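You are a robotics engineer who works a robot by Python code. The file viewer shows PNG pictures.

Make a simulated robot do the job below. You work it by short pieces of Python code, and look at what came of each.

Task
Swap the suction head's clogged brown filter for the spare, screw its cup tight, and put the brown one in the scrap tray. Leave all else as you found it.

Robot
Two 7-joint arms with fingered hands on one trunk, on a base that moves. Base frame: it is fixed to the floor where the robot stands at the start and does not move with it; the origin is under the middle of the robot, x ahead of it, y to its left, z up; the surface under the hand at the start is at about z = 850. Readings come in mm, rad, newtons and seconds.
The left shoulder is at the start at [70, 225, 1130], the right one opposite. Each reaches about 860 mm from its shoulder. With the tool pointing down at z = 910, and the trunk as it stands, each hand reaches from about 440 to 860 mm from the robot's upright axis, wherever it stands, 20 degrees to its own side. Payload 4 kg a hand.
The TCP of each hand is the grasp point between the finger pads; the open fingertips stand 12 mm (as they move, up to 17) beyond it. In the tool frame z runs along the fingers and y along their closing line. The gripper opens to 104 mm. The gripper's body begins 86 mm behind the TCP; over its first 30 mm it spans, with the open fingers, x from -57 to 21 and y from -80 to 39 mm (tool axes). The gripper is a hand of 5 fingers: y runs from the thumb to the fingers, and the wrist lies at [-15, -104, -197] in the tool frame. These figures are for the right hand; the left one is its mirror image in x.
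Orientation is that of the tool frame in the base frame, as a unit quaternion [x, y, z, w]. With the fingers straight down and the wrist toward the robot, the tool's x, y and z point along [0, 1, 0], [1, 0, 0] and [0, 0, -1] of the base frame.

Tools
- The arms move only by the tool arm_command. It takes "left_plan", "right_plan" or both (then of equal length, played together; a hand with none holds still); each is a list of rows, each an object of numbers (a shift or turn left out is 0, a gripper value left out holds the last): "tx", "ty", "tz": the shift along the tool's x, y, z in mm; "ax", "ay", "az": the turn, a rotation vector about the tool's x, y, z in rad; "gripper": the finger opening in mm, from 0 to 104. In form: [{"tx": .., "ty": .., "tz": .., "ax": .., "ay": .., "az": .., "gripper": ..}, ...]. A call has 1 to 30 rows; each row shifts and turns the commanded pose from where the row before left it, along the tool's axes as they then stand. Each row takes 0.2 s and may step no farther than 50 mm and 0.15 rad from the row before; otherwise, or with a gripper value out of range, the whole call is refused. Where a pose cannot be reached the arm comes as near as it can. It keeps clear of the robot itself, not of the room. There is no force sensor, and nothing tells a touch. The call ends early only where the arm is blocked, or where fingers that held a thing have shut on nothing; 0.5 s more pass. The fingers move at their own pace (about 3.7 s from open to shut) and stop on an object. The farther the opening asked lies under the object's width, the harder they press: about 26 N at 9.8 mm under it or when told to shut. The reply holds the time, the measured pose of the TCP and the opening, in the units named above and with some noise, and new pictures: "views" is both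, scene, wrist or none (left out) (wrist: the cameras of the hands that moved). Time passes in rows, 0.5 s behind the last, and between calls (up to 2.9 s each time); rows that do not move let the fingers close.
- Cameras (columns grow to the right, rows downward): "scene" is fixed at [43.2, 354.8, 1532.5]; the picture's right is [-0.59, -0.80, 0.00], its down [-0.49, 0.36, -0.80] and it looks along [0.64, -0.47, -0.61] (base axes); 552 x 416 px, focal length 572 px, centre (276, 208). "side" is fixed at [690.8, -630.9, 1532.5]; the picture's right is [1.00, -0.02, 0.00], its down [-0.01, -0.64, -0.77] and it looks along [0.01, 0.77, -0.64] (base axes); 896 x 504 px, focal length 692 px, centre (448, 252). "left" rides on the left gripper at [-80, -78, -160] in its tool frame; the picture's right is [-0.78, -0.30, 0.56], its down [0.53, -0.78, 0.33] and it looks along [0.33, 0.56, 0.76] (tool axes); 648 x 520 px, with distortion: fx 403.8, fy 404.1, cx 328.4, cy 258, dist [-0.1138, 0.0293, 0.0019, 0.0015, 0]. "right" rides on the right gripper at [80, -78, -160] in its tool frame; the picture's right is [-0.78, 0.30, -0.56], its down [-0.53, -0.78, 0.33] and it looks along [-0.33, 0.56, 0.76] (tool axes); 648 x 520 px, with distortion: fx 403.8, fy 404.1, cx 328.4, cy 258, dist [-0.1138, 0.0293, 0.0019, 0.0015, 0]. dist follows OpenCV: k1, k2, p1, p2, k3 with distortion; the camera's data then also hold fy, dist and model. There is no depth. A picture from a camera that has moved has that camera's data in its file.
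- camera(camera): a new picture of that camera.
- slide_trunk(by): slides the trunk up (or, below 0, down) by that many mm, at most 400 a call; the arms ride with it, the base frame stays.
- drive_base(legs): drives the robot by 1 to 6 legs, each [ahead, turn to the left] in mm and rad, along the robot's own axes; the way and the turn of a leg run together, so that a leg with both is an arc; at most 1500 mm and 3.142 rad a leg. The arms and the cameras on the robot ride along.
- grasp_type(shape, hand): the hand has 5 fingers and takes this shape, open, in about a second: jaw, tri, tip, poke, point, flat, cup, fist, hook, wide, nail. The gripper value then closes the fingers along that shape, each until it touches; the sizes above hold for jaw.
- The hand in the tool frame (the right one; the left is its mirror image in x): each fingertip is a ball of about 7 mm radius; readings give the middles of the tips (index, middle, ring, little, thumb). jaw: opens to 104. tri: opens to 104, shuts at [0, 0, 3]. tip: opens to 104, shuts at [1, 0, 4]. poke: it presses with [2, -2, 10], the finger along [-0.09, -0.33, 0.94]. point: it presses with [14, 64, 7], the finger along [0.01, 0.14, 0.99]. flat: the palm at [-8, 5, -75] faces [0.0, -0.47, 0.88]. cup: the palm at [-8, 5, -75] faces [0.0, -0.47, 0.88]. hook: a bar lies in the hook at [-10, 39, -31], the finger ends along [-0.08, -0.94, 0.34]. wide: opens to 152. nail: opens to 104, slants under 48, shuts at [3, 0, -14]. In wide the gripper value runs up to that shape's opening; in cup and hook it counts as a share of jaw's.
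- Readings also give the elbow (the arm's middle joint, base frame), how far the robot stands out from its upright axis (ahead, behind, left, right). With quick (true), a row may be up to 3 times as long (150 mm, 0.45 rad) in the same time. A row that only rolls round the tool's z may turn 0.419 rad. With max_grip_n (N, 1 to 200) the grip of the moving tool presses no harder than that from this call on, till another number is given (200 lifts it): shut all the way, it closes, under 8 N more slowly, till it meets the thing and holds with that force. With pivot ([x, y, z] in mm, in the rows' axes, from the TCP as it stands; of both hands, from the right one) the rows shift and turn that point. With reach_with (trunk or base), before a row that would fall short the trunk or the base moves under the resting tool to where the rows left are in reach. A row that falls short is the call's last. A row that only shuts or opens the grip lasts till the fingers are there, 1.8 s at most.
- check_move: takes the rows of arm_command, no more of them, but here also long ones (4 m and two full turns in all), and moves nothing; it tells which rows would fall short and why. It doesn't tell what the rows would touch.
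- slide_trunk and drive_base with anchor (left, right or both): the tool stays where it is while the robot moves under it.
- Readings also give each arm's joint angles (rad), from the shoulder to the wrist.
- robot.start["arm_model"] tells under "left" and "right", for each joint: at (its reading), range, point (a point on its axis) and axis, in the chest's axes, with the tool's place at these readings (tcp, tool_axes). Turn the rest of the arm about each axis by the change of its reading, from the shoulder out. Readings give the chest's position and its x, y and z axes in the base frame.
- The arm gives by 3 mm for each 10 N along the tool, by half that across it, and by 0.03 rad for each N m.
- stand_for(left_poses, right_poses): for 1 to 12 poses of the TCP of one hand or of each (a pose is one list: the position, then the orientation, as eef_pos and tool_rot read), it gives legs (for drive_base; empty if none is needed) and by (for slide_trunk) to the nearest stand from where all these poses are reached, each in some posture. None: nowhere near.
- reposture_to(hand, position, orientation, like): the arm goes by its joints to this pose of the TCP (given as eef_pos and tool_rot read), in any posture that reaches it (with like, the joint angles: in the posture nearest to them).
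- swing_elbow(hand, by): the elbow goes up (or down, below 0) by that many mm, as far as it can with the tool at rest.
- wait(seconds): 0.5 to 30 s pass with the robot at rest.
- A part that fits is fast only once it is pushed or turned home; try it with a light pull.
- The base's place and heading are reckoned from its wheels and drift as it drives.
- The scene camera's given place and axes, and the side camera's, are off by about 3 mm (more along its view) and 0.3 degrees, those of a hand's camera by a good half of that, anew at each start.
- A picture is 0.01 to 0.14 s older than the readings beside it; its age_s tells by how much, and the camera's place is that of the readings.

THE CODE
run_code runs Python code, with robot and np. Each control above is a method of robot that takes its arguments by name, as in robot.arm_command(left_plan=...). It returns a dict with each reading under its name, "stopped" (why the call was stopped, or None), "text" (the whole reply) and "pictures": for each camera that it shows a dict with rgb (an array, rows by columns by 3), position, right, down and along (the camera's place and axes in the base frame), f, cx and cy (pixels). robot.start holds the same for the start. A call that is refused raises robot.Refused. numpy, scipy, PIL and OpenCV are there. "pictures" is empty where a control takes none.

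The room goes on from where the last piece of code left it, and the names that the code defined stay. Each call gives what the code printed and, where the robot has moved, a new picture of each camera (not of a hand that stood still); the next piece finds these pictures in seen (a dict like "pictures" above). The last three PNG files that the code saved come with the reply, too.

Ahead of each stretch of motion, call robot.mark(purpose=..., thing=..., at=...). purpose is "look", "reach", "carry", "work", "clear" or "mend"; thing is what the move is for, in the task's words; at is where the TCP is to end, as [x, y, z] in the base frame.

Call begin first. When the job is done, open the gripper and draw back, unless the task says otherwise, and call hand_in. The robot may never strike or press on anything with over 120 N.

Request:
begin()

```text
The code runs in /workdir/runs/start0.
time: 0.0
left_eef_pos: [528.4, 234.3, 1059.7]
left_tool_rot: [0.707, 0.707, 0.0, -0.001]
left_width: 103.2
left_shape: jaw
left_fingertips: [[-6.2, 58.1, 3.3], [11.0, 58.5, 4.4], [27.9, 59.7, 0.1], [42.7, 57.2, -18.8], [0.1, -58.9, 1.7]]
left_joint angles: [1.194, 0.796, -0.641, 2.009, 0.997, -1.878, 0.798]
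left_elbow: [299.1, 452.5, 1054.5]
right_eef_pos: [537.9, -165.3, 1062.3]
right_tool_rot: [0.707, 0.707, 0.0, 0.0]
right_width: 103.7
right_shape: jaw
right_fingertips: [[5.9, 58.1, 2.9], [-10.8, 59.1, 3.9], [-28.0, 59.1, -0.9], [-43.0, 57.1, -18.9], [0.1, -58.6, 2.4]]
right_joint angles: [1.471, 0.731, -1.018, 1.965, -2.066, 1.766, -2.112]
right_elbow: [328.0, -431.9, 1114.7]
trunk travel left (down, up): [-625.0, 315.0]
robot x, y, heading: [0.4, -0.7, -0.002]
stands out: [615.0, 270.0, 533.0, 509.0]
chest position: [0.7, -1.1, 1131.0]
chest axes: [[1.0, 0.0, -0.0002], [0.0, 1.0, 0.0], [0.0002, 0.0, 1.0]]
at 0 s; pictures: scene, right, left, side
```

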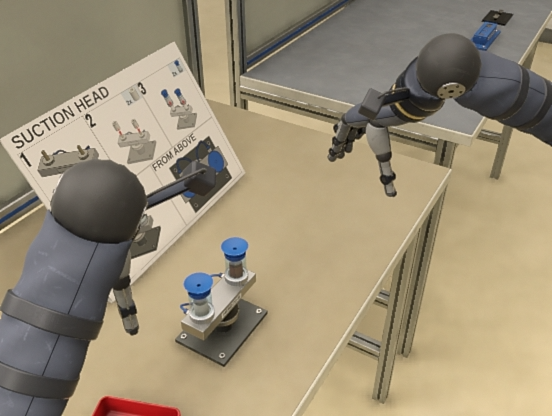

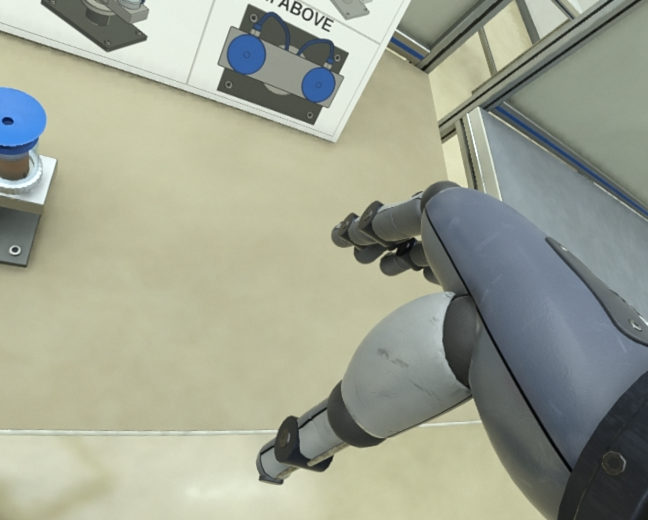

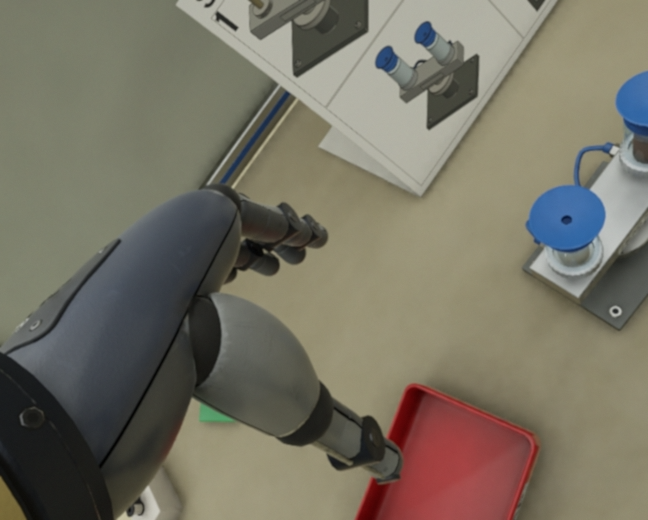

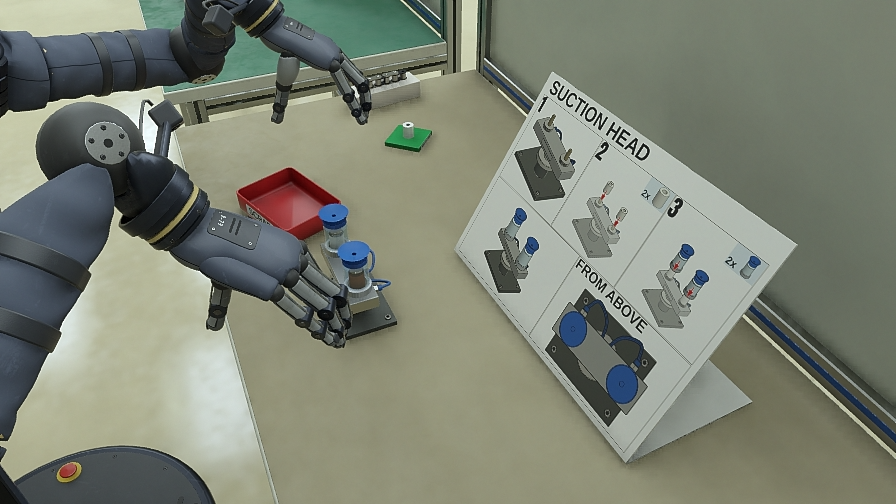

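```python
import numpy as np, cv2
from PIL import Image
S=robot.start
print(S.keys())
P=S['pictures']
for k,v in P.items():
    print(k,{a:(b if a!='rgb' else b.shape) for a,b in v.items()})
print(S['arm_model'])
def crop(p,box,s,name):
    im=Image.fromarray(p['rgb']).crop(box)
    im=im.resize((int(im.width*s),int(im.height*s)),Image.BICUBIC); im.save(name)
crop(P['side'],(440,60,810,470),3,'a.png')
crop(P['side'],(290,180,420,350),6,'b.png')
crop(P['scene'],(160,220,290,380),6,'c.png')
```

```text
dict_keys(['stopped', 'text', 'time', 'left_eef_pos', 'left_tool_rot', 'left_width', 'left_shape', 'left_fingertips', 'left_joint angles', 'left_elbow', 'right_eef_pos', 'right_tool_rot', 'right_width', 'right_shape', 'right_fingertips', 'right_joint angles', 'right_elbow', 'trunk travel left (down, up)', 'robot x, y, heading', 'stands out', 'chest position', 'chest axes', 'pictures', 'arm_model'])
scene {'position': array([  43.2,  354.8, 1532.5]), 'right': array([-0.5934, -0.8049,  0.    ]), 'down': array([-0.4874,  0.3593, -0.7958]), 'along': array([ 0.6406, -0.4723, -0.6055]), 'f': 571.5, 'cx': 276.0, 'cy': 208.0, 'age_s': 0.028, 'rgb': (416, 552, 3)}
right {'position': array([ 460.2,  -85.7, 1222.7]), 'right': array([ 0.2953, -0.7766,  0.5565]), 'down': array([-0.7775, -0.5339, -0.3324]), 'along': array([ 0.5552, -0.3345, -0.7615]), 'f': 403.8, 'cx': 328.4, 'cy': 258.0, 'fy': 404.1, 'dist': array([-0.1138,  0.0293,  0.0019,  0.0015,  0.    ]), 'model': 'radial', 'age_s': 0.028, 'rgb': (520, 648, 3)}
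left {'position': array([ 451.6,  154. , 1219.7]), 'right': array([-0.2958, -0.7759, -0.5572]), 'down': array([-0.7761,  0.5352, -0.3332]), 'along': array([ 0.5568,  0.3339, -0.7605]), 'f': 403.8, 'cx': 328.4, 'cy': 258.0, 'fy': 404.1, 'dist': array([-0.1138,  0.0293,  0.0019,  0.0015,  0.    ]), 'model': 'radial', 'age_s': 0.035, 'rgb': (520, 648, 3)}
side {'position': array([ 690.8, -630.9, 1532.5]), 'right': array([ 0.9999, -0.0173,  0.    ]), 'down': array([-0.0111, -0.6414, -0.7672]), 'along': array([ 0.0133,  0.767 , -0.6415]), 'f': 692.4, 'cx': 448.0, 'cy': 252.0, 'age_s': 0.032, 'rgb': (504, 896, 3)}
{'left': {'at': [1.19468, 0.79604, -0.64123, 2.00957, 0.99693, -1.87745, 0.79796], 'range': [[-1.15192, 2.96706], [-0.40143, 2.56563], [-2.56563, 2.56563], [0.03491, 2.51327], [-2.86234, 2.86234], [-2.00713, 2.00713], [-3.00197, 3.00197]], 'point': [[69.8, 155.0, 0.1], [69.8, 225.0, 0.1], [134.2, 295.7, -25.3], [298.4, 452.4, -72.9], [350.7, 394.1, -8.9], [424.5, 250.2, 126.4], [457.6, 250.2, 82.5]], 'axis': [[0.0, -1.0, 0.0], [0.3672, 0.0, 0.9301], [-0.6507, -0.7146, 0.2569], [0.3129, -0.5606, -0.7667], [-0.3498, 0.6825, -0.6417], [-0.5717, -0.6982, -0.4309], [-0.602, 0.0, 0.7985]], 'slides': [False, False, False, False, False, False, False], 'tcp': [528.9, 235.2, -70.8], 'tool_axes': [[0.0, 1.0, 0.0], [1.0, 0.0, 0.0002], [0.0002, 0.0, -1.0]]}, 'right': {'at': [1.47114, 0.73164, -1.01823, 1.96507, -2.0656, 1.76592, -2.11098], 'range': [[-1.15192, 2.96706], [-0.40143, 2.56563], [-2.56563, 2.56563], [0.03491, 2.51327], [-2.86234, 2.86234], [-2.00713, 2.00713], [-3.00197, 3.00197]], 'point': [[69.8, -155.0, 0.1], [69.8, -225.0, 0.1], [143.1, -291.2, -7.2], [326.5, -432.9, -15.0], [373.3, -356.9, 32.7], [433.6, -179.5, 129.3], [466.7, -179.5, 85.4]], 'axis': [[0.0, -1.0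, 0.0], [-0.0994, 0.0, -0.9951], [0.7403, -0.6681, -0.0739], [-0.2644, -0.3906, 0.8818], [0.2862, 0.8413, 0.4585], [-0.6849, 0.5143, -0.5162], [0.6019, 0.0001, -0.7986]], 'slides': [False, False, False, False, False, False, False], 'tcp': [538.1, -164.5, -67.9], 'tool_axes': [[0.0, 1.0, 0.0], [1.0, 0.0, 0.0001], [0.0001, 0.0, -1.0]]}}
at 0 s; pictures: a.png, b.png, c.png
```

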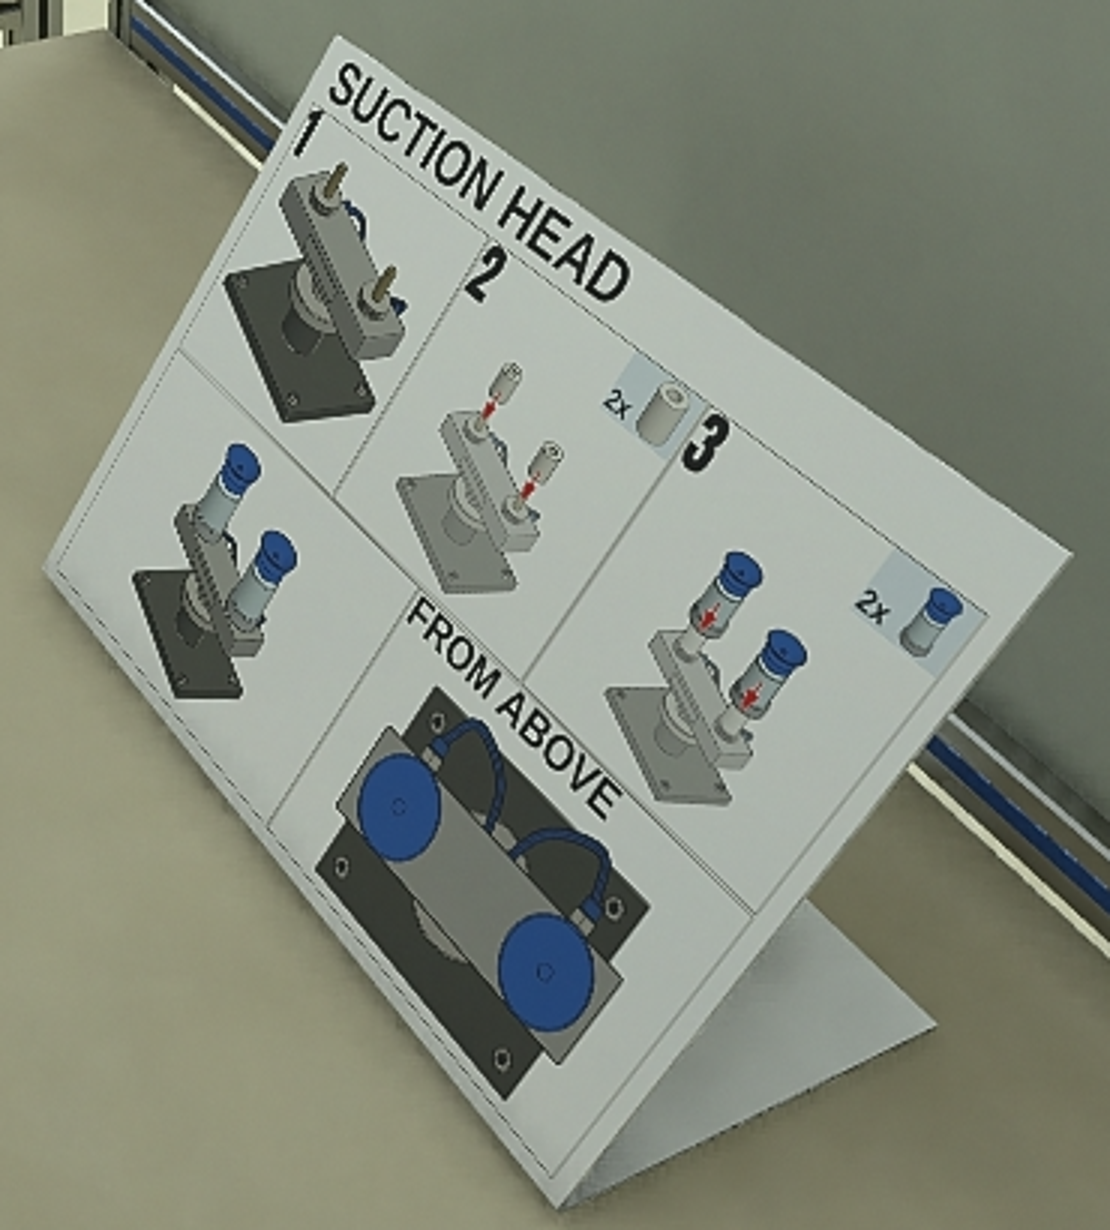

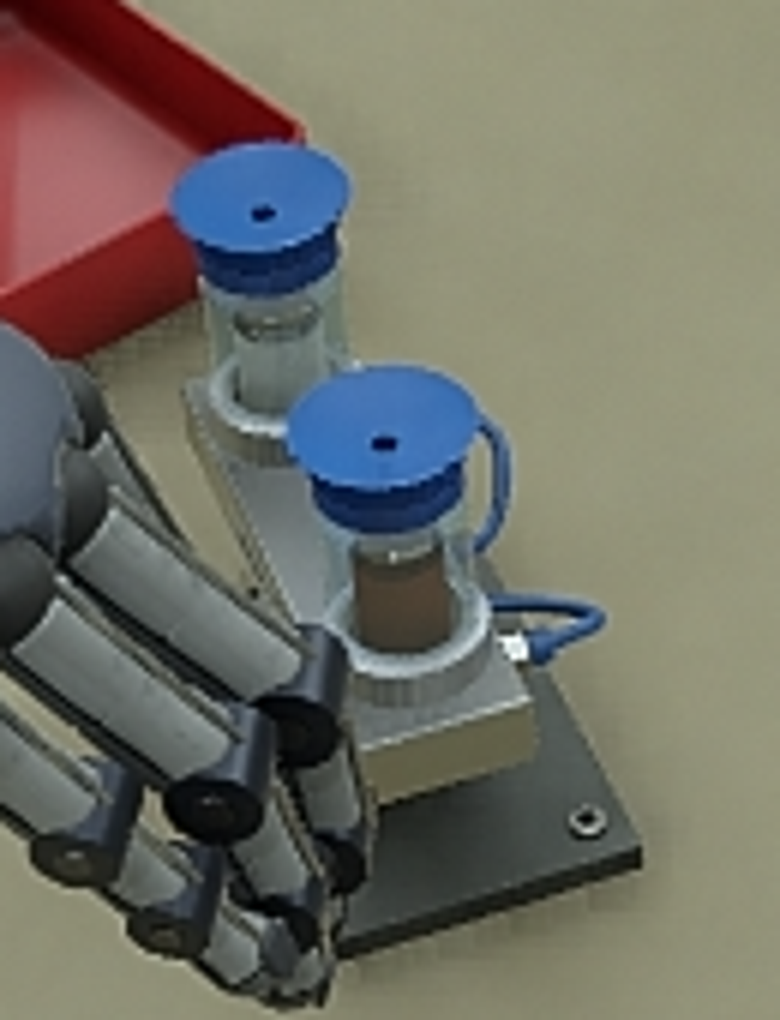

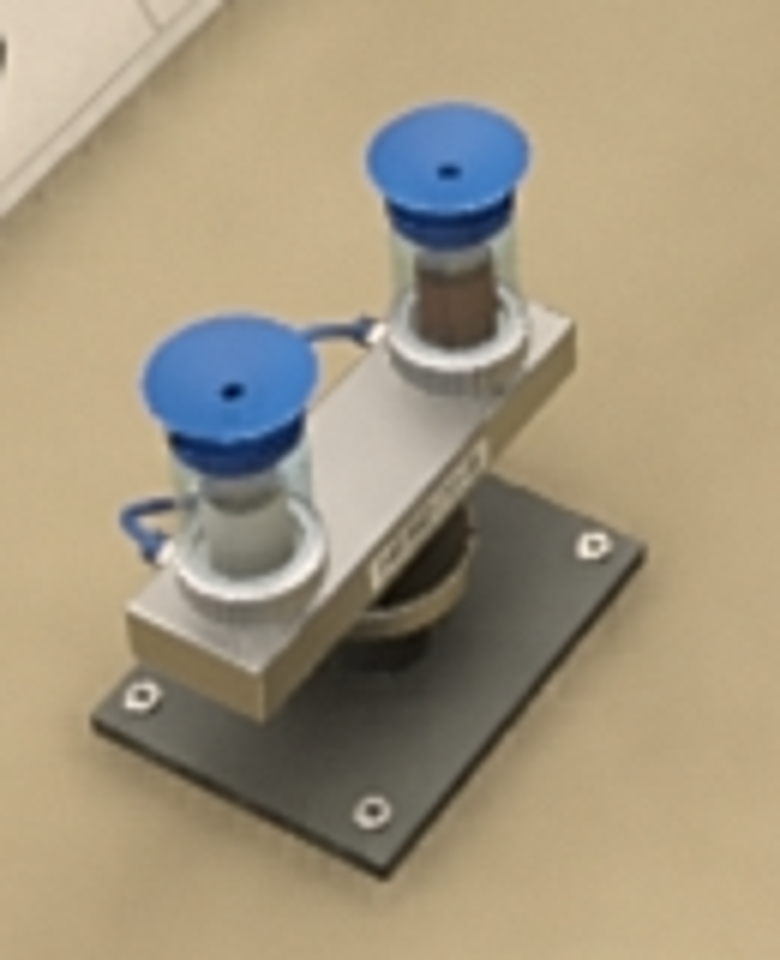

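```python
crop(P['side'],(350,60,450,160),9,'a.png')
crop(P['right'],(0,70,110,280),5,'b.png')
crop(P['left'],(500,60,648,340),4,'c.png')
```

```text
at 0 s; pictures: a.png, b.png, c.png
```

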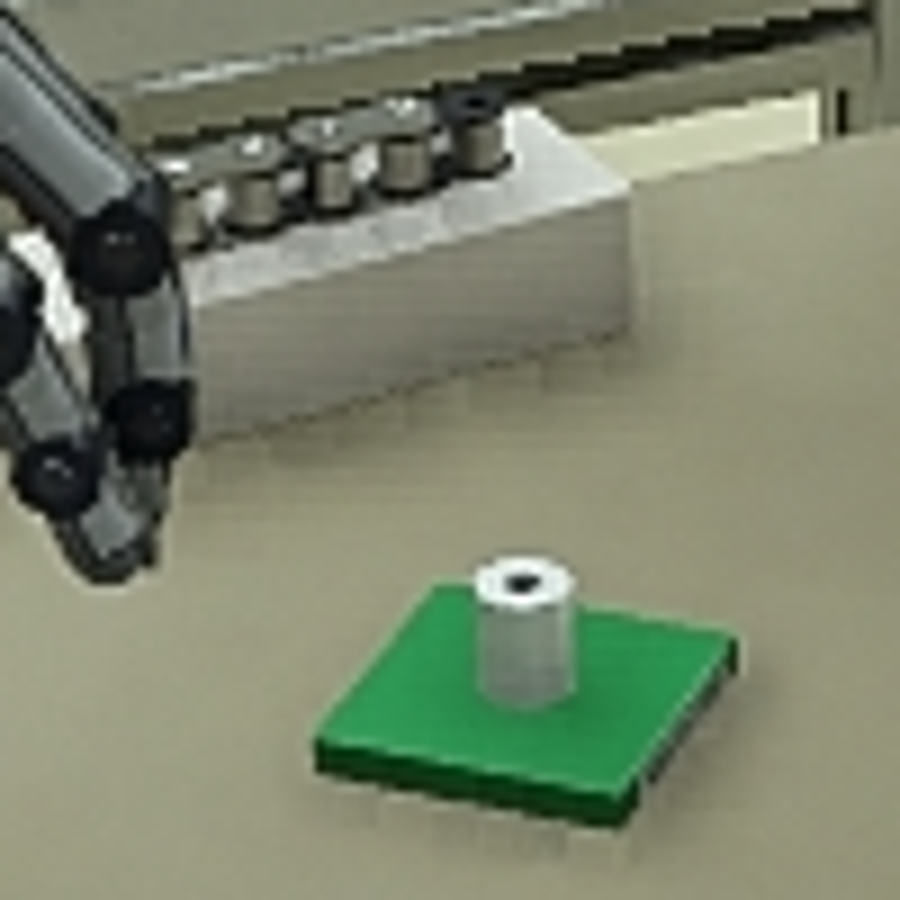

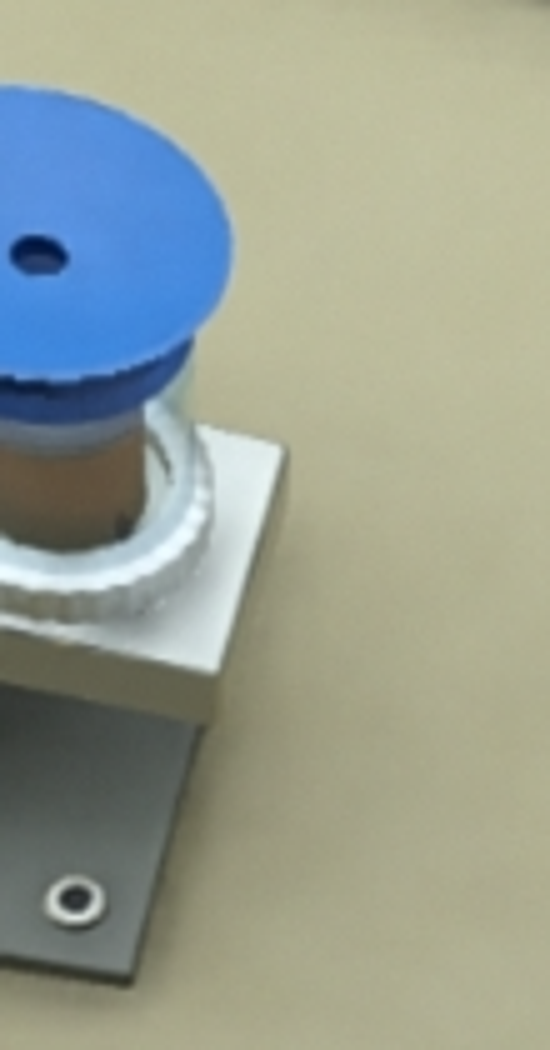

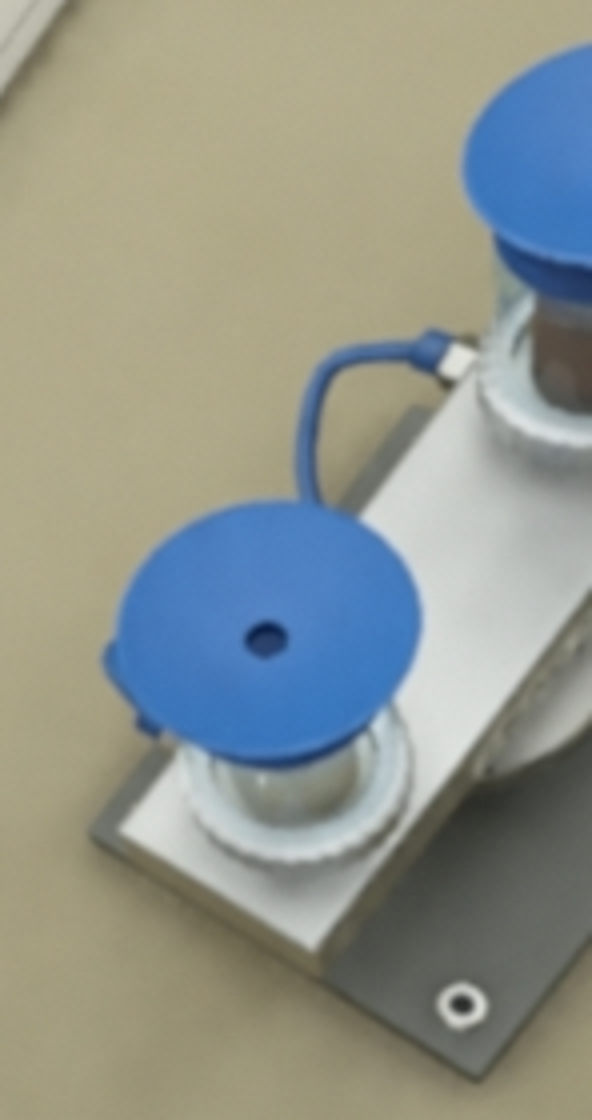

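```python
from scipy.spatial.transform import Rotation as Rot
from scipy.optimize import least_squares
def Rcam(p): return np.array([p['right'],p['down'],p['along']]).T
def ray(p,uv):
    u,v=uv
    if 'dist' in p and p['dist'] is not None:
        K=np.array([[p['f'],0,p['cx']],[0,p['fy'],p['cy']],[0,0,1.]])
        xy=cv2.undistortPointsIter(np.array([[[u,v]]],float),K,np.array(p['dist'],float),None,None,(3,50,1e-9))[0,0]
    else: xy=((u-p['cx'])/p['f'],(v-p['cy'])/p['f'])
    d=Rcam(p)@np.array([xy[0],xy[1],1.]); return np.array(p['position'],float),d/np.linalg.norm(d)
def proj(p,X):
    X=np.atleast_2d(np.array(X,float)); c=(X-p['position'])@Rcam(p)
    x,y=c[:,0]/c[:,2],c[:,1]/c[:,2]
    if 'dist' in p and p['dist'] is not None:
        k1,k2,p1,p2,k3=p['dist']; r2=x*x+y*y; g=1+k1*r2+k2*r2*r2+k3*r2**3
        x,y=x*g+2*p1*x*y+p2*(r2+2*x*x), y*g+p1*(r2+2*y*y)+2*p2*x*y
        return np.squeeze(np.stack([p['cx']+p['f']*x,p['cy']+p['fy']*y],1))
    return np.squeeze(np.stack([p['cx']+p['f']*x,p['cy']+p['f']*y],1))
def tri(obs):
    A=np.zeros((3,3));b=np.zeros(3)
    for p,uv in obs:
        o,d=ray(p,uv);M=np.eye(3)-np.outer(d,d);A+=M;b+=M@o
    X=np.linalg.solve(A,b)
    return X.round(1),[ (proj(p,X)-uv).round(1) for p,uv in obs]
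def atz(p,uv,z):
    o,d=ray(p,uv);return o+d*(z-o[2])/d[2]
sd=lambda x,y:(P['side'],(290+x/6,180+y/6))
sc=lambda x,y:(P['scene'],(160+x/6,220+y/6))
rr=lambda x,y:(P['right'],(x/5,70+y/5))
ll=lambda x,y:(P['left'],(500+x/4,60+y/4))
print('hole brown',tri([sd(384,442),sc(449,171),rr(39,255)]))
print('hole white',tri([sd(263,213),sc(232,390),ll(266,639)]))
print('rim c brown',tri([sd(384,425),sc(448,157)]))
print('rim c white',tri([sd(262,196),sc(230,378)]))
print('bolt near-left',tri([sc(371,811),ll(462,1004)]))
print('bolt near-right',tri([sc(593,545),rr(75,899)]))
print('bar corner near right',tri([sc(574,318),rr(219,671)]))
print('bar corner far right',tri([sd(530,697),rr(285,444)]))
print('bar corner near left',tri([sc(263,672),ll(316,950)]))
print('bar corner far left',tri([sc(128,607),ll(120,830)]))
print('plate corner',tri([sc(384,868),ll(480,1075)]), tri([sc(646,543),rr(133,973)]))
for z in (850,858,860,880,890):
    print(z,atz(P['side'],(350+523/9,60+583/9),z),atz(P['side'],(350+527/9,60+685/9),z))
for uv in [(350+316/9,60+772/9),(350+622/9,60+828/9),(350+740/9,60+670/9)]: print(atz(P['side'],uv,850))
print('green corner',tri([(P['side'],(350+625/9,60+795/9)),(P['left'],(240,421))]), tri([(P['side'],(350+316/9,60+738/9)),(P['left'],(199,420))]))
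```

```text
hole brown (array([586.1,  29.8, 979.6]), [array([ 0.5, -0.4]), array([-0.2, -0.5]), array([-0.6,  2.6])])
hole white (array([552.5, 110. , 978.8]), [array([ 0.6, -0.2]), array([-0. , -0.2]), array([1.5, 1.2])])
rim c brown (array([585.8,  29.7, 983.5]), [array([-0. ,  0.1]), array([-0. , -0.1])])
rim c white (array([551.9, 110.3, 982.9]), [array([ 0.1, -0. ]), array([ 0.1, -0. ])])
bolt near-left (array([519. , 102.2, 857.6]), [array([-0.1, -0. ]), array([ 0.2, -0. ])])
bolt near-right (array([556.8,  10.6, 860. ]), [array([-0.5, -0.3]), array([-0.1,  1.2])])
bar corner near right (array([5.782e+02, 4.000e-01, 9.199e+02]), [array([-0.6, -0.5]), array([-0.2,  1.6])])
bar corner far right (array([613.4,  15.2, 920.8]), [array([ 0.5, -0.6]), array([0.1, 1.5])])
bar corner near left (array([526.9, 123.4, 915.7]), [array([-0.5,  0. ]), array([ 1.2, -0.1])])
bar corner far left (array([562.9, 138.8, 915.7]), [array([-0.4, -0.1]), array([0.9, 0. ])])
plate corner (array([506.9, 106.5, 851.8]), [array([-0.1, -0. ]), array([ 0.3, -0.1])]) (array([551.9,  -2.6, 856.6]), [array([-0.6, -0.4]), array([-0. ,  1.4])])
850 [633.17074978 576.99270719 850.        ] [635.19326173 533.45045363 850.        ]
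858 [633.84625748 562.83425787 858.        ] [635.84506233 519.8023897  858.        ]
860 [634.0151344  559.29464554 860.        ] [636.00801247 516.39037372 860.        ]
880 [635.70390364 523.89852226 880.        ] [637.63751396 482.27021391 880.        ]
890 [636.54828826 506.20046061 890.        ] [638.45226471 465.210134   890.        ]
[592.01461455 498.73686613 850.        ]
[656.31401969 475.5563332  850.        ]
[680.65384358 538.92798801 850.        ]
green corner (array([642.6, 594. , 770.9]), [array([-5.1,  6.3]), array([-9.5, -5.6])]) (array([600.5, 527.3, 864.6]), [array([  4.8, -10.8]), array([17.8,  4.9])])
at 0 s; pictures: none, as the robot has not moved
```

```python
last=S
def pose(h,r=None):
    r=r or last
    return np.array(r[h+'_eef_pos'],float),Rot.from_quat(r[h+'_tool_rot'])
R0=Rot.from_matrix(np.array([[0,1,0],[1,0,0],[0,0,-1.]]).T)
def Rz(deg): return Rot.from_euler('z',deg,degrees=True)*R0
def row(p0,r0,p1,r1,g=None):
    t=r0.inv().apply(np.array(p1,float)-p0); a=(r0.inv()*r1).as_rotvec()
    d=dict(tx=float(t[0]),ty=float(t[1]),tz=float(t[2]),ax=float(a[0]),ay=float(a[1]),az=float(a[2]))
    if g is not None: d['gripper']=float(g)
    return d
for h in ('right','left'):
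  p0,r0=pose(h)
  for sgn in (1,-1):
    rows=[row(p0,r0,[586,30,1040],Rz(0)),dict(tz=92)]+[dict(az=-sgn*np.radians(15))]*16
    c=robot.check_move(**{h+'_plan':rows})
    print(h,sgn,c['text'])
```

```text
right 1 right hand would fall short: row 6, 7, 8, 9, 10, 11, 12, 13, 14, 15, 16, 17, 18 (row 6: joint 7 at its end (1 is at the shoulder); short by 0.0 mm and 0.052 rad; no clear posture reaches the last pose from here; it does with the base 100.0 mm ahead and 0.0 to the left; it does with the tool turned by [0.454, -0.262, 0.0] rad about the base axes; with reach_with the robot looks for a place from which the rows are in reach)
right fingertips at the last pose, as now bent (base frame): [[563.0, -22.0, 945.0], [547.0, -15.0, 944.0], [533.0, -6.0, 948.0], [521.0, 3.0, 967.0], [616.0, 82.0, 946.0]]
right -1 right hand would fall short: row 9, 10, 11, 12, 13, 14, 15, 16, 17, 18 (row 9: the arm would meet the robot's body; short by 0.0 mm and 0.157 rad; another posture of the arm reaches the last pose; with reach_with the robot looks for a place from which the rows are in reach)
right fingertips at the last pose, as now bent (base frame): [[552.0, 78.0, 945.0], [566.0, 87.0, 944.0], [581.0, 96.0, 948.0], [595.0, 102.0, 967.0], [616.0, -20.0, 946.0]]
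left 1 left hand would fall short: row 11, 12, 13, 14, 15, 16, 17, 18 (row 11: joint 3, 6 at its end (1 is at the shoulder); short by 1.0 mm and 0.122 rad; another posture of the arm reaches the last pose; with reach_with the robot looks for a place from which the rows are in reach)
left fingertips at the last pose, as now bent (base frame): [[553.0, -16.0, 945.0], [567.0, -26.0, 944.0], [581.0, -35.0, 948.0], [596.0, -40.0, 967.0], [616.0, 82.0, 946.0]]
left -1 left hand would fall short: row 13, 14, 15, 16, 17, 18 (row 13: joint 6 at its end (1 is at the shoulder); short by 0.0 mm and 0.14 rad; another posture of the arm reaches the last pose; with reach_with the robot looks for a place from which the rows are in reach)
left fingertips at the last pose, as now bent (base frame): [[563.0, 84.0, 945.0], [548.0, 76.0, 944.0], [533.0, 69.0, 948.0], [521.0, 59.0, 967.0], [616.0, -20.0, 946.0]]
at 0 s; pictures: scene, side
```

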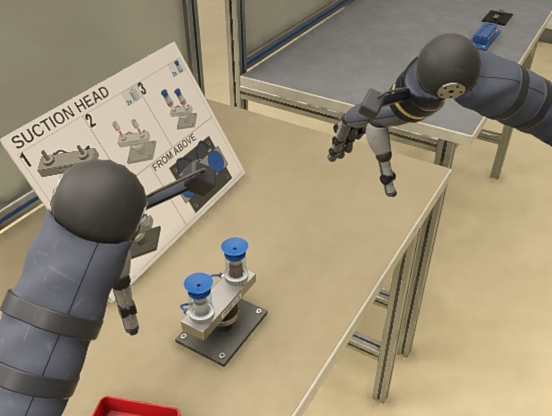

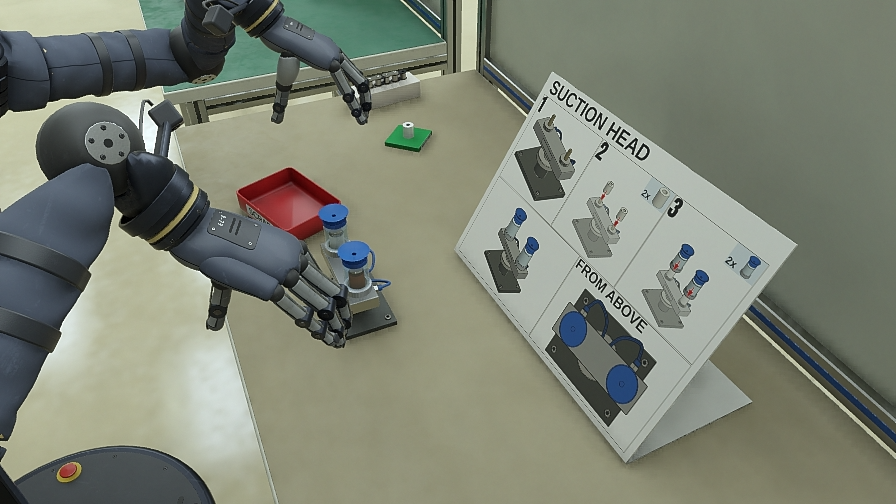

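```python
def avg(cam,n=6):
    ps=[robot.camera(camera=cam)['pictures'][cam] for i in range(n)]
    p=dict(ps[0]); p['rgb']=np.mean([q['rgb'].astype(float) for q in ps],0).round().astype(np.uint8)
    for k in ('position','right','down','along'): p[k]=np.mean([q[k] for q in ps],0)
    p['sd']=np.std([q['position'] for q in ps],0)
    return p
A={c:avg(c,6) for c in ('scene','side','right','left')}
print(A['right']['sd'],A['right']['position'],A['left']['position'])
crop(A['scene'],(205,280,255,330),18,'a.png')
crop(A['side'],(225,155,355,255),7,'b.png')
print('sign',atz(P['side'],(456,250),850),atz(P['side'],(628,462),850),tri([(P['side'],(797,244)),(P['scene'],(175,42))]),tri([(P['side'],(553,72)),(P['scene'],(-2,140))]))
print('tray',tri([(P['side'],(341,201)),(P['left'],(411,382)),(P['scene'],(104,396))]))
for uv in [(237,191),(289,167),(341,201),(290,232)]: print(atz(P['side'],uv,882))
```

```text
[0. 0. 0.] [ 460.2  -85.7 1222.7] [ 451.6  154.  1219.7]
sign [717.36716087 189.71429125 850.        ] [ 901.49671029 -187.47062126  850.        ] (array([1030.3, -128.3, 1116.5]), [array([-0.3,  0.6]), array([-0.2, -0.3])]) (array([ 850.6,  253.4, 1113.7]), [array([ 0.4, -0.7]), array([0.5, 0.5])])
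tray (array([536.4, 270.7, 885.7]), [array([0.5, 0.6]), array([-0.1,  2.5]), array([-0.1, -1.3])])
[361.6127417  308.48162315 882.        ]
[435.32622016 379.00307553 882.        ]
[534.67533622 277.49852731 882.        ]
[465.45715217 198.2951323  882.        ]
at 0 s; pictures: a.png, b.png
```

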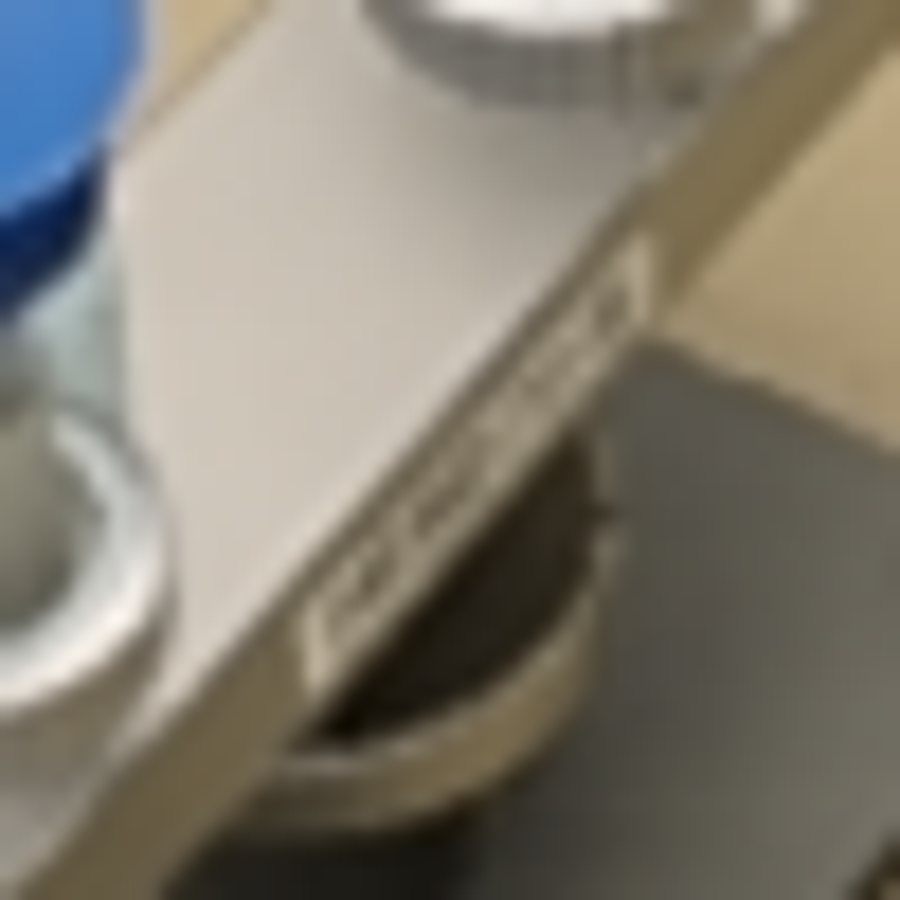

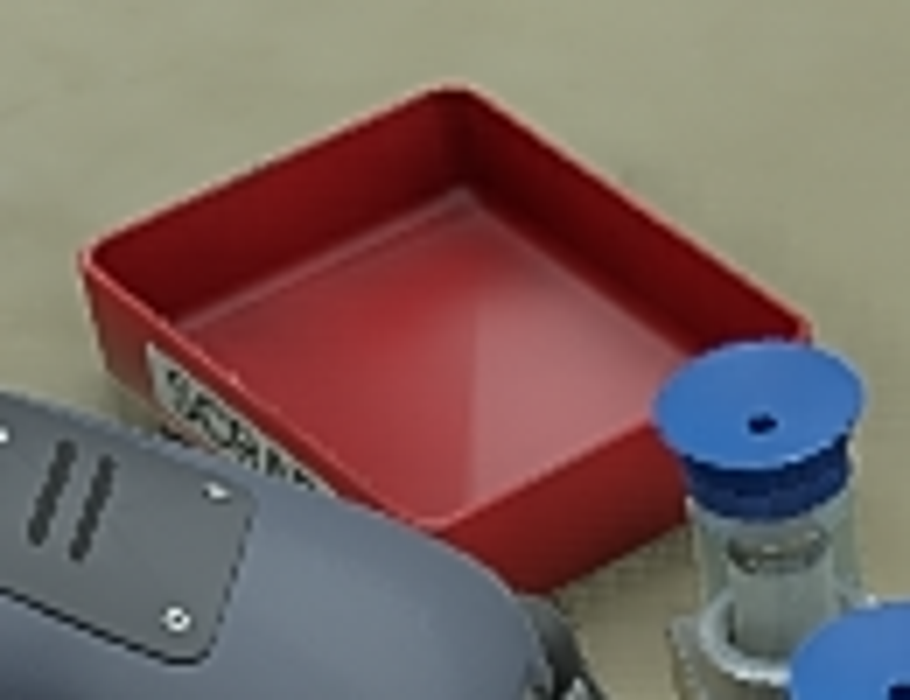

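```python
robot.mark(purpose='reach',thing='cup over the brown filter',at=[586,30,948])
last=robot.grasp_type(shape='tri',hand='right')
print(last['text'])
```

```text
time: 0.9
left_eef_pos: [528.4, 234.3, 1059.7]
left_tool_rot: [0.707, 0.707, 0.0, -0.001]
left_width: 103.2
left_shape: jaw
left_fingertips: [[-6.2, 58.1, 3.3], [11.0, 58.5, 4.4], [27.9, 59.7, 0.1], [42.7, 57.2, -18.8], [0.1, -58.9, 1.7]]
left_joint angles: [1.194, 0.796, -0.641, 2.009, 0.997, -1.878, 0.798]
left_elbow: [299.1, 452.5, 1054.5]
right_eef_pos: [537.8, -165.3, 1062.3]
right_tool_rot: [0.707, 0.707, 0.0, 0.0]
right_width: 102.4
right_shape: tri
right_fingertips: [[9.5, 57.5, 2.6], [-9.3, 58.2, 4.0], [-24.8, -8.4, -49.8], [-37.1, -7.8, -56.4], [0.1, -58.6, 2.4]]
right_joint angles: [1.471, 0.731, -1.018, 1.965, -2.066, 1.766, -2.11]
right_elbow: [328.0, -431.9, 1114.7]
trunk travel left (down, up): [-625.0, 315.0]
robot x, y, heading: [0.4, -0.7, -0.002]
stands out: [614.0, 270.0, 533.0, 509.0]
chest position: [0.7, -1.2, 1131.0]
chest axes: [[1.0, 0.0, -0.0001], [0.0, 1.0, 0.0], [0.0001, 0.0, 1.0]]
at 1 s; pictures: scene, side
```

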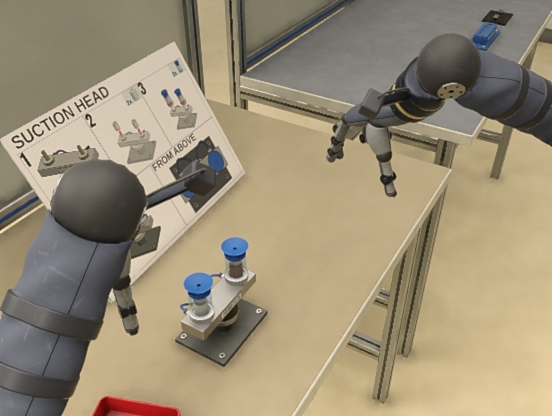

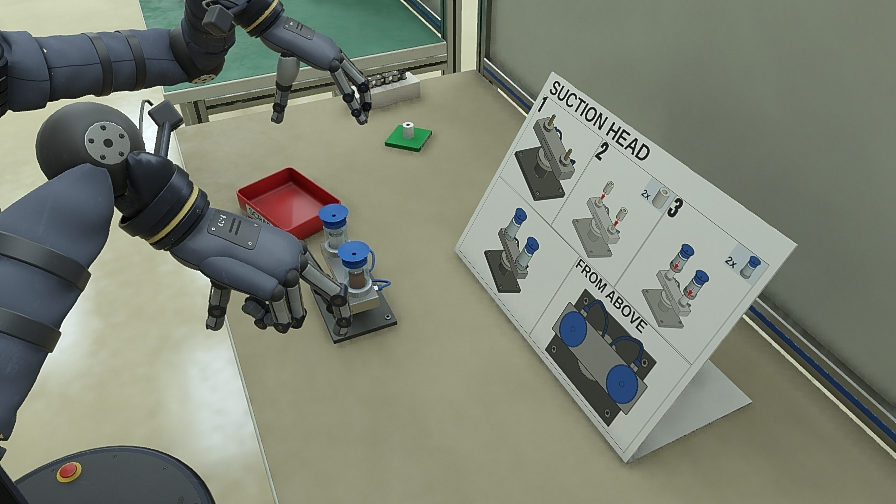

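```python
B={c:avg(c,4) for c in ('scene','side','right')}
def draw(p,box,s,name,lines=(),pts=()):
    im=np.array(Image.fromarray(p['rgb']).crop(box).resize((int((box[2]-box[0])*s),int((box[3]-box[1])*s)),Image.BICUBIC))
    for L in lines:
        col=(255,0,0)
        if isinstance(L,tuple): L,col=L
        uv=(np.atleast_2d(proj(p,L))-box[:2])*s
        cv2.polylines(im,[(uv*16).astype(np.int32)],False,col,1,cv2.LINE_AA,4)
    for X in pts:
        uv=(proj(p,X)-box[:2])*s
        cv2.drawMarker(im,(int(uv[0]),int(uv[1])),(255,255,0),cv2.MARKER_CROSS,10,1)
    if name: Image.fromarray(im).save(name)
    return im
def circ(c,r,z,n=60):
    t=np.linspace(0,2*np.pi,n); return np.stack([c[0]+r*np.cos(t),c[1]+r*np.sin(t),np.full(n,z)],1)
p0,r0=pose('right')
T=lambda X:p0+r0.apply(np.array(X,float))
L=[(T([[-26,y,-70],[-26,y,10]]),(0,255,0) if y==0 else (255,0,0)) for y in range(-20,61,20)]+[(T([[-26,-20,z],[-26,60,z]]),(0,255,0) if z==0 else (255,0,0)) for z in range(-60,1,20)]
draw(B['side'],(200,230,370,350),7,'a.png',L,[T(t) for t in last['right_fingertips']])
draw(B['right'],(230,170,520,500),3,'b.png',L,[T(t) for t in last['right_fingertips']])
c=(585.9,29.7)
L=[circ(c,20,983.5),circ(c,16,966),circ(c,16,950),circ(c,18,927),circ(c,18,917)]
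i1=draw(B['side'],(325,230,385,315),10,None,L); i2=draw(B['scene'],(205,220,265,305),10,None,L)
Image.fromarray(np.hstack([i1,i2])).save('c.png')
```

```text
at 1 s; pictures: a.png, b.png, c.png
```

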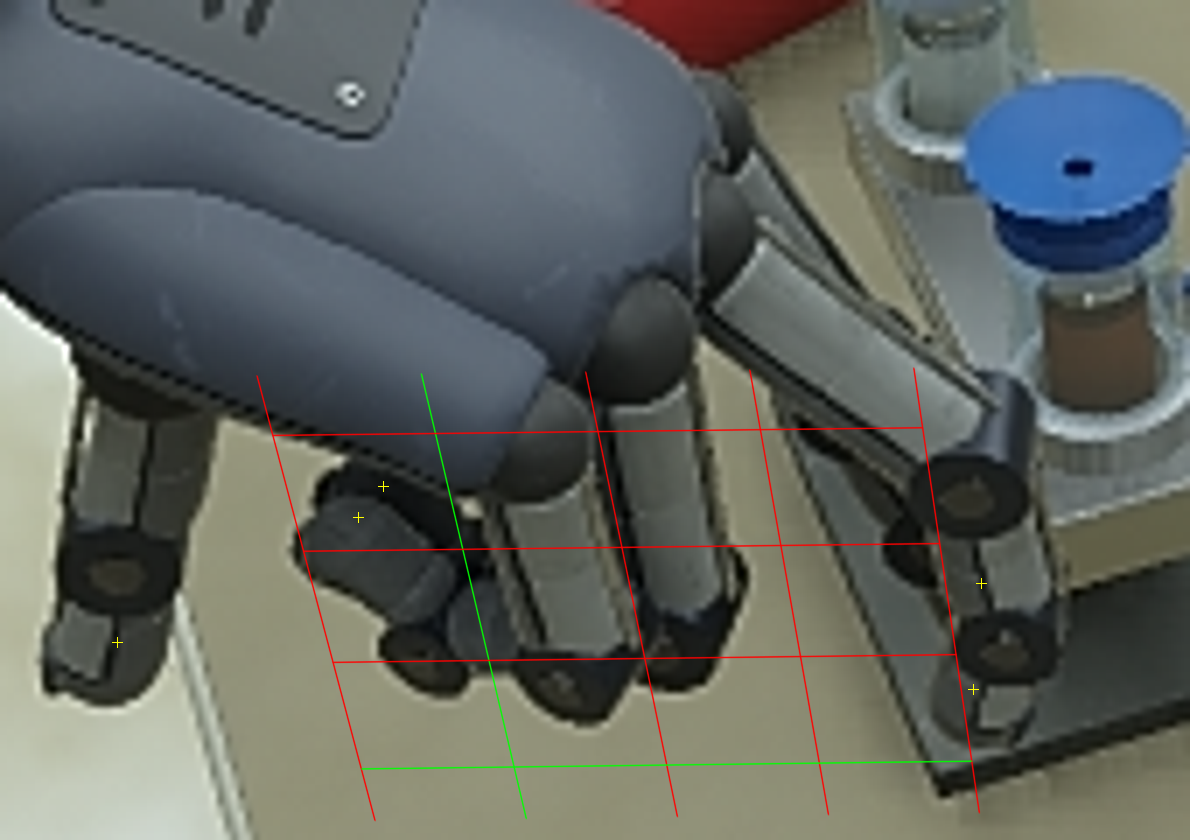

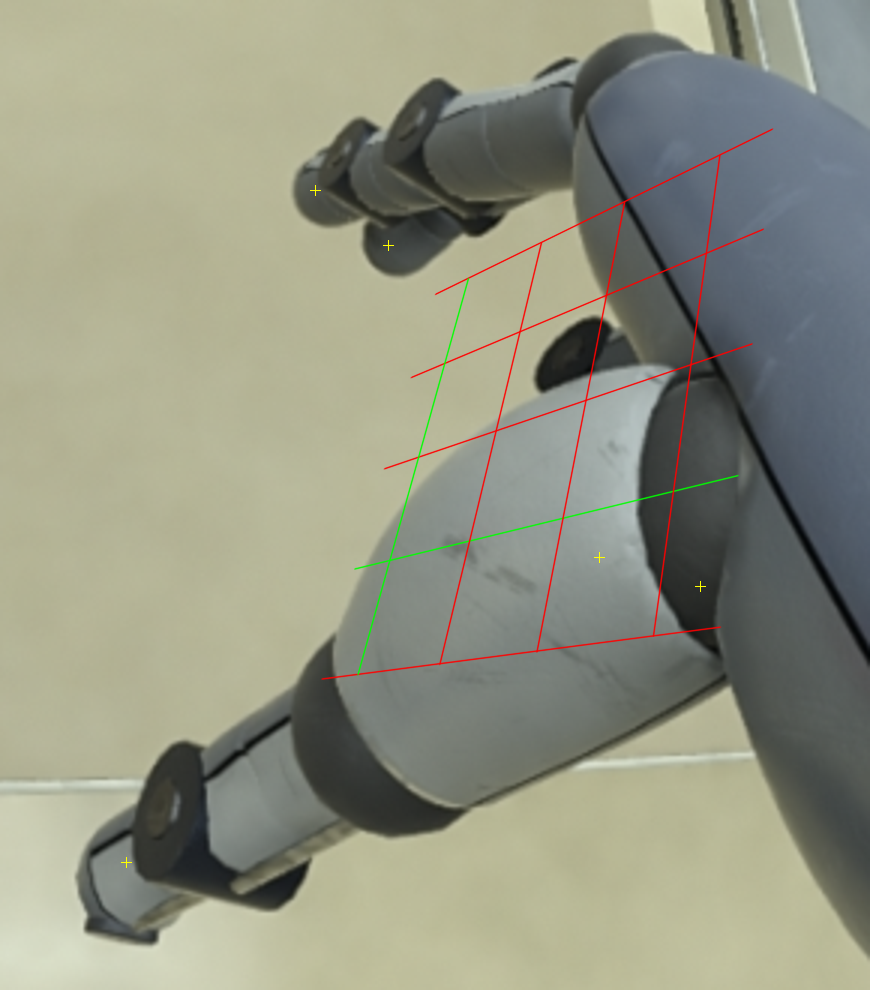

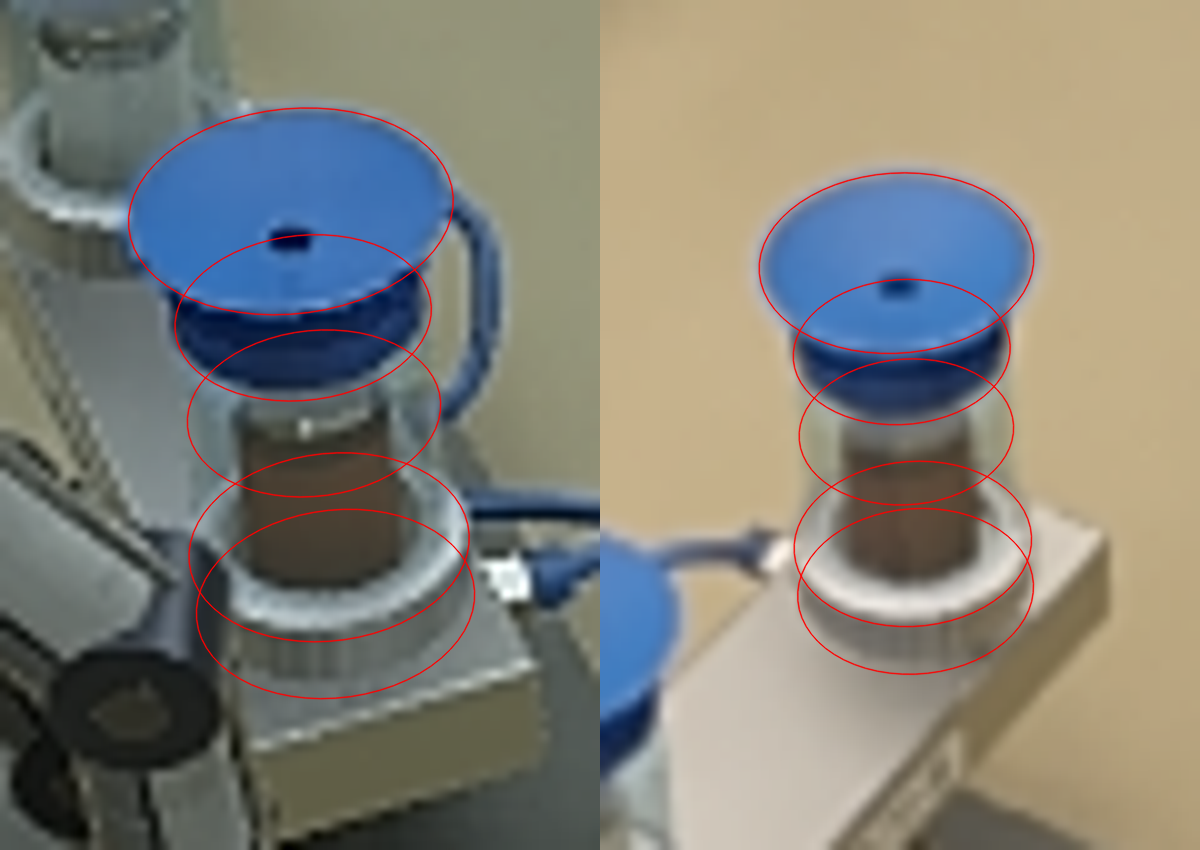

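```python
p0,r0=pose('right'); pl,rl=pose('left')
for sgn in (1,-1):
    rows=[row(p0,r0,[586,30,1020],Rz(0)),dict(tz=60)]+[dict(az=-sgn*np.radians(10))]*18
    lrows=[row(pl,rl,[528,400,1060],rl)]+[dict(tx=0)]*19
    c=robot.check_move(right_plan=rows,left_plan=lrows); print(sgn,c['text'])
AM=S['arm_model']
def fk(h,q,chest=np.array([0.7,-1.1,1131.])):
    m=AM[h]; R=Rot.identity(); t=np.zeros(3); pts=[]
    for i in range(7):
        a=np.array(m['axis'][i]);p=np.array(m['point'][i]); pts.append(R.apply(p)+t+chest)
        Ri=Rot.from_rotvec(a/np.linalg.norm(a)*(q[i]-m['at'][i])); ti=p-Ri.apply(p)
        t=R.apply(ti)+t; R=R*Ri
    return R.apply(m['tcp'])+t+chest,R*Rot.from_matrix(np.array(m['tool_axes']).T),np.array(pts)
def ik(h,p,r,q0):
    rg=np.array(AM[h]['range'])
    def f(q):
        a,b,_=fk(h,q);return np.r_[a-p,300*(b*r.inv()).as_rotvec(),0.5*(q-q0)]
    s=least_squares(f,np.clip(q0,rg[:,0]+.011,rg[:,1]-.011),bounds=(rg[:,0]+.01,rg[:,1]-.01));return s.x,np.linalg.norm(s.fun[:6])
for sg in (1,-1):
  q=np.array(last['right_joint angles'])
  for ps in range(0,181 if sg<0 else 91,15):
    q,e=ik('right',np.array([586,30,960.]),Rz(sg*ps),q); print(sg*ps,q.round(2),round(e,1),fk('right',q)[2][[3,5]].round().tolist())
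```

```text
1 right hand would fall short: row 8, 9, 10, 11, 12, 13, 14, 15, 16, 17, 18, 19, 20 (row 8: joint 7 at its end (1 is at the shoulder); short by 0.0 mm and 0.052 rad; no clear posture reaches the last pose from here; it does with the base 100.0 mm ahead and 0.0 to the left; it does with the tool turned by [0.0, -0.524, 0.0] rad about the base axes; with reach_with the robot looks for a place from which the rows are in reach)
left fingertips at the last pose, as now bent (base frame): [[587.0, 395.0, 1056.0], [588.0, 412.0, 1055.0], [589.0, 429.0, 1059.0], [586.0, 444.0, 1078.0], [470.0, 401.0, 1057.0]]
right fingertips at the last pose, as now bent (base frame): [[528.0, 22.0, 957.0], [527.0, 40.0, 956.0], [594.0, 56.0, 1010.0], [594.0, 68.0, 1016.0], [645.0, 31.0, 958.0]]
-1 right hand would fall short: row 12, 13, 14, 15, 16, 17, 18, 19, 20 (row 12: the arm would meet the robot's body; short by 0.0 mm and 0.087 rad; no clear posture reaches the last pose from here; it does with the base 100.0 mm ahead and 0.0 to the left; it does with the tool turned by [0.0, -0.524, 0.0] rad about the base axes; with reach_with the robot looks for a place from which the rows are in reach)
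left fingertips at the last pose, as now bent (base frame): [[587.0, 395.0, 1056.0], [588.0, 412.0, 1055.0], [589.0, 429.0, 1059.0], [586.0, 444.0, 1078.0], [470.0, 401.0, 1057.0]]
right fingertips at the last pose, as now bent (base frame): [[528.0, 22.0, 957.0], [527.0, 40.0, 956.0], [594.0, 56.0, 1010.0], [594.0, 68.0, 1016.0], [645.0, 31.0, 958.0]]
0 [ 1.39  0.2  -1.27  1.59 -2.37  1.65 -1.91] 0.0 [[394.0, -273.0, 1080.0], [482.0, 15.0, 1157.0]]
15 [ 1.38  0.27 -1.25  1.62 -2.29  1.49 -2.16] 0.0 [[389.0, -294.0, 1076.0], [489.0, -12.0, 1157.0]]
30 [ 1.37  0.31 -1.22  1.61 -2.17  1.36 -2.45] 0.0 [[385.0, -310.0, 1073.0], [503.0, -35.0, 1157.0]]
45 [ 1.35  0.33 -1.18  1.55 -2.02  1.27 -2.78] 0.0 [[382.0, -317.0, 1069.0], [523.0, -54.0, 1157.0]]
60 [ 1.69  0.39 -1.66  1.53 -1.57  0.89 -2.99] 14.6 [[381.0, -335.0, 1165.0], [532.0, -63.0, 1156.0]]
75 [ 1.8   0.4  -1.83  1.66 -1.57  0.72 -2.99] 72.1 [[375.0, -336.0, 1198.0], [499.0, -56.0, 1146.0]]
90 [ 2.04  0.31 -2.19  1.79 -1.57  0.34 -2.99] 125.0 [[360.0, -313.0, 1265.0], [470.0, -60.0, 1121.0]]
0 [ 1.39  0.2  -1.27  1.59 -2.37  1.65 -1.91] 0.0 [[394.0, -273.0, 1080.0], [482.0, 15.0, 1157.0]]
-15 [ 1.4   0.12 -1.28  1.52 -2.42  1.8  -1.7 ] 0.0 [[397.0, -247.0, 1081.0], [481.0, 43.0, 1157.0]]
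-30 [ 1.41  0.03 -1.27  1.42 -2.46  1.95 -1.5 ] 0.0 [[397.0, -218.0, 1082.0], [488.0, 69.0, 1157.0]]
-45 [ 1.5  -0.03 -1.39  1.28 -2.3   2.   -1.24] 0.0 [[399.0, -197.0, 1112.0], [502.0, 93.0, 1157.0]]
-60 [ 1.62 -0.11 -1.55  1.12 -2.07  2.   -1.  ] 0.0 [[396.0, -171.0, 1146.0], [521.0, 113.0, 1157.0]]
-75 [ 1.69 -0.2  -1.7   0.92 -1.84  2.   -0.82] 0.0 [[388.0, -141.0, 1167.0], [544.0, 127.0, 1157.0]]
-90 [ 1.74 -0.32 -1.88  0.67 -1.58  2.   -0.7 ] 0.0 [[375.0, -106.0, 1178.0], [571.0, 134.0, 1157.0]]
-105 [ 1.78 -0.39 -2.12  0.51 -1.25  2.   -0.56] 8.8 [[365.0, -85.0, 1182.0], [591.0, 127.0, 1158.0]]
-120 [ 1.8  -0.39 -2.28  0.48 -0.98  2.   -0.35] 23.2 [[365.0, -86.0, 1187.0], [604.0, 110.0, 1159.0]]
-135 [ 1.81 -0.39 -2.42  0.44 -0.71  2.   -0.15] 32.9 [[366.0, -88.0, 1188.0], [617.0, 92.0, 1160.0]]
-150 [ 1.8  -0.39 -2.56  0.4  -0.45  2.    0.06] 37.7 [[367.0, -90.0, 1185.0], [630.0, 74.0, 1161.0]]
-165 [ 1.78 -0.36 -2.56  0.35 -0.32  2.    0.31] 37.5 [[372.0, -99.0, 1178.0], [643.0, 52.0, 1161.0]]
-180 [ 1.74 -0.34 -2.56  0.27 -0.21  2.    0.54] 31.5 [[376.0, -106.0, 1167.0], [656.0, 29.0, 1161.0]]
at 1 s; pictures: scene, side
```

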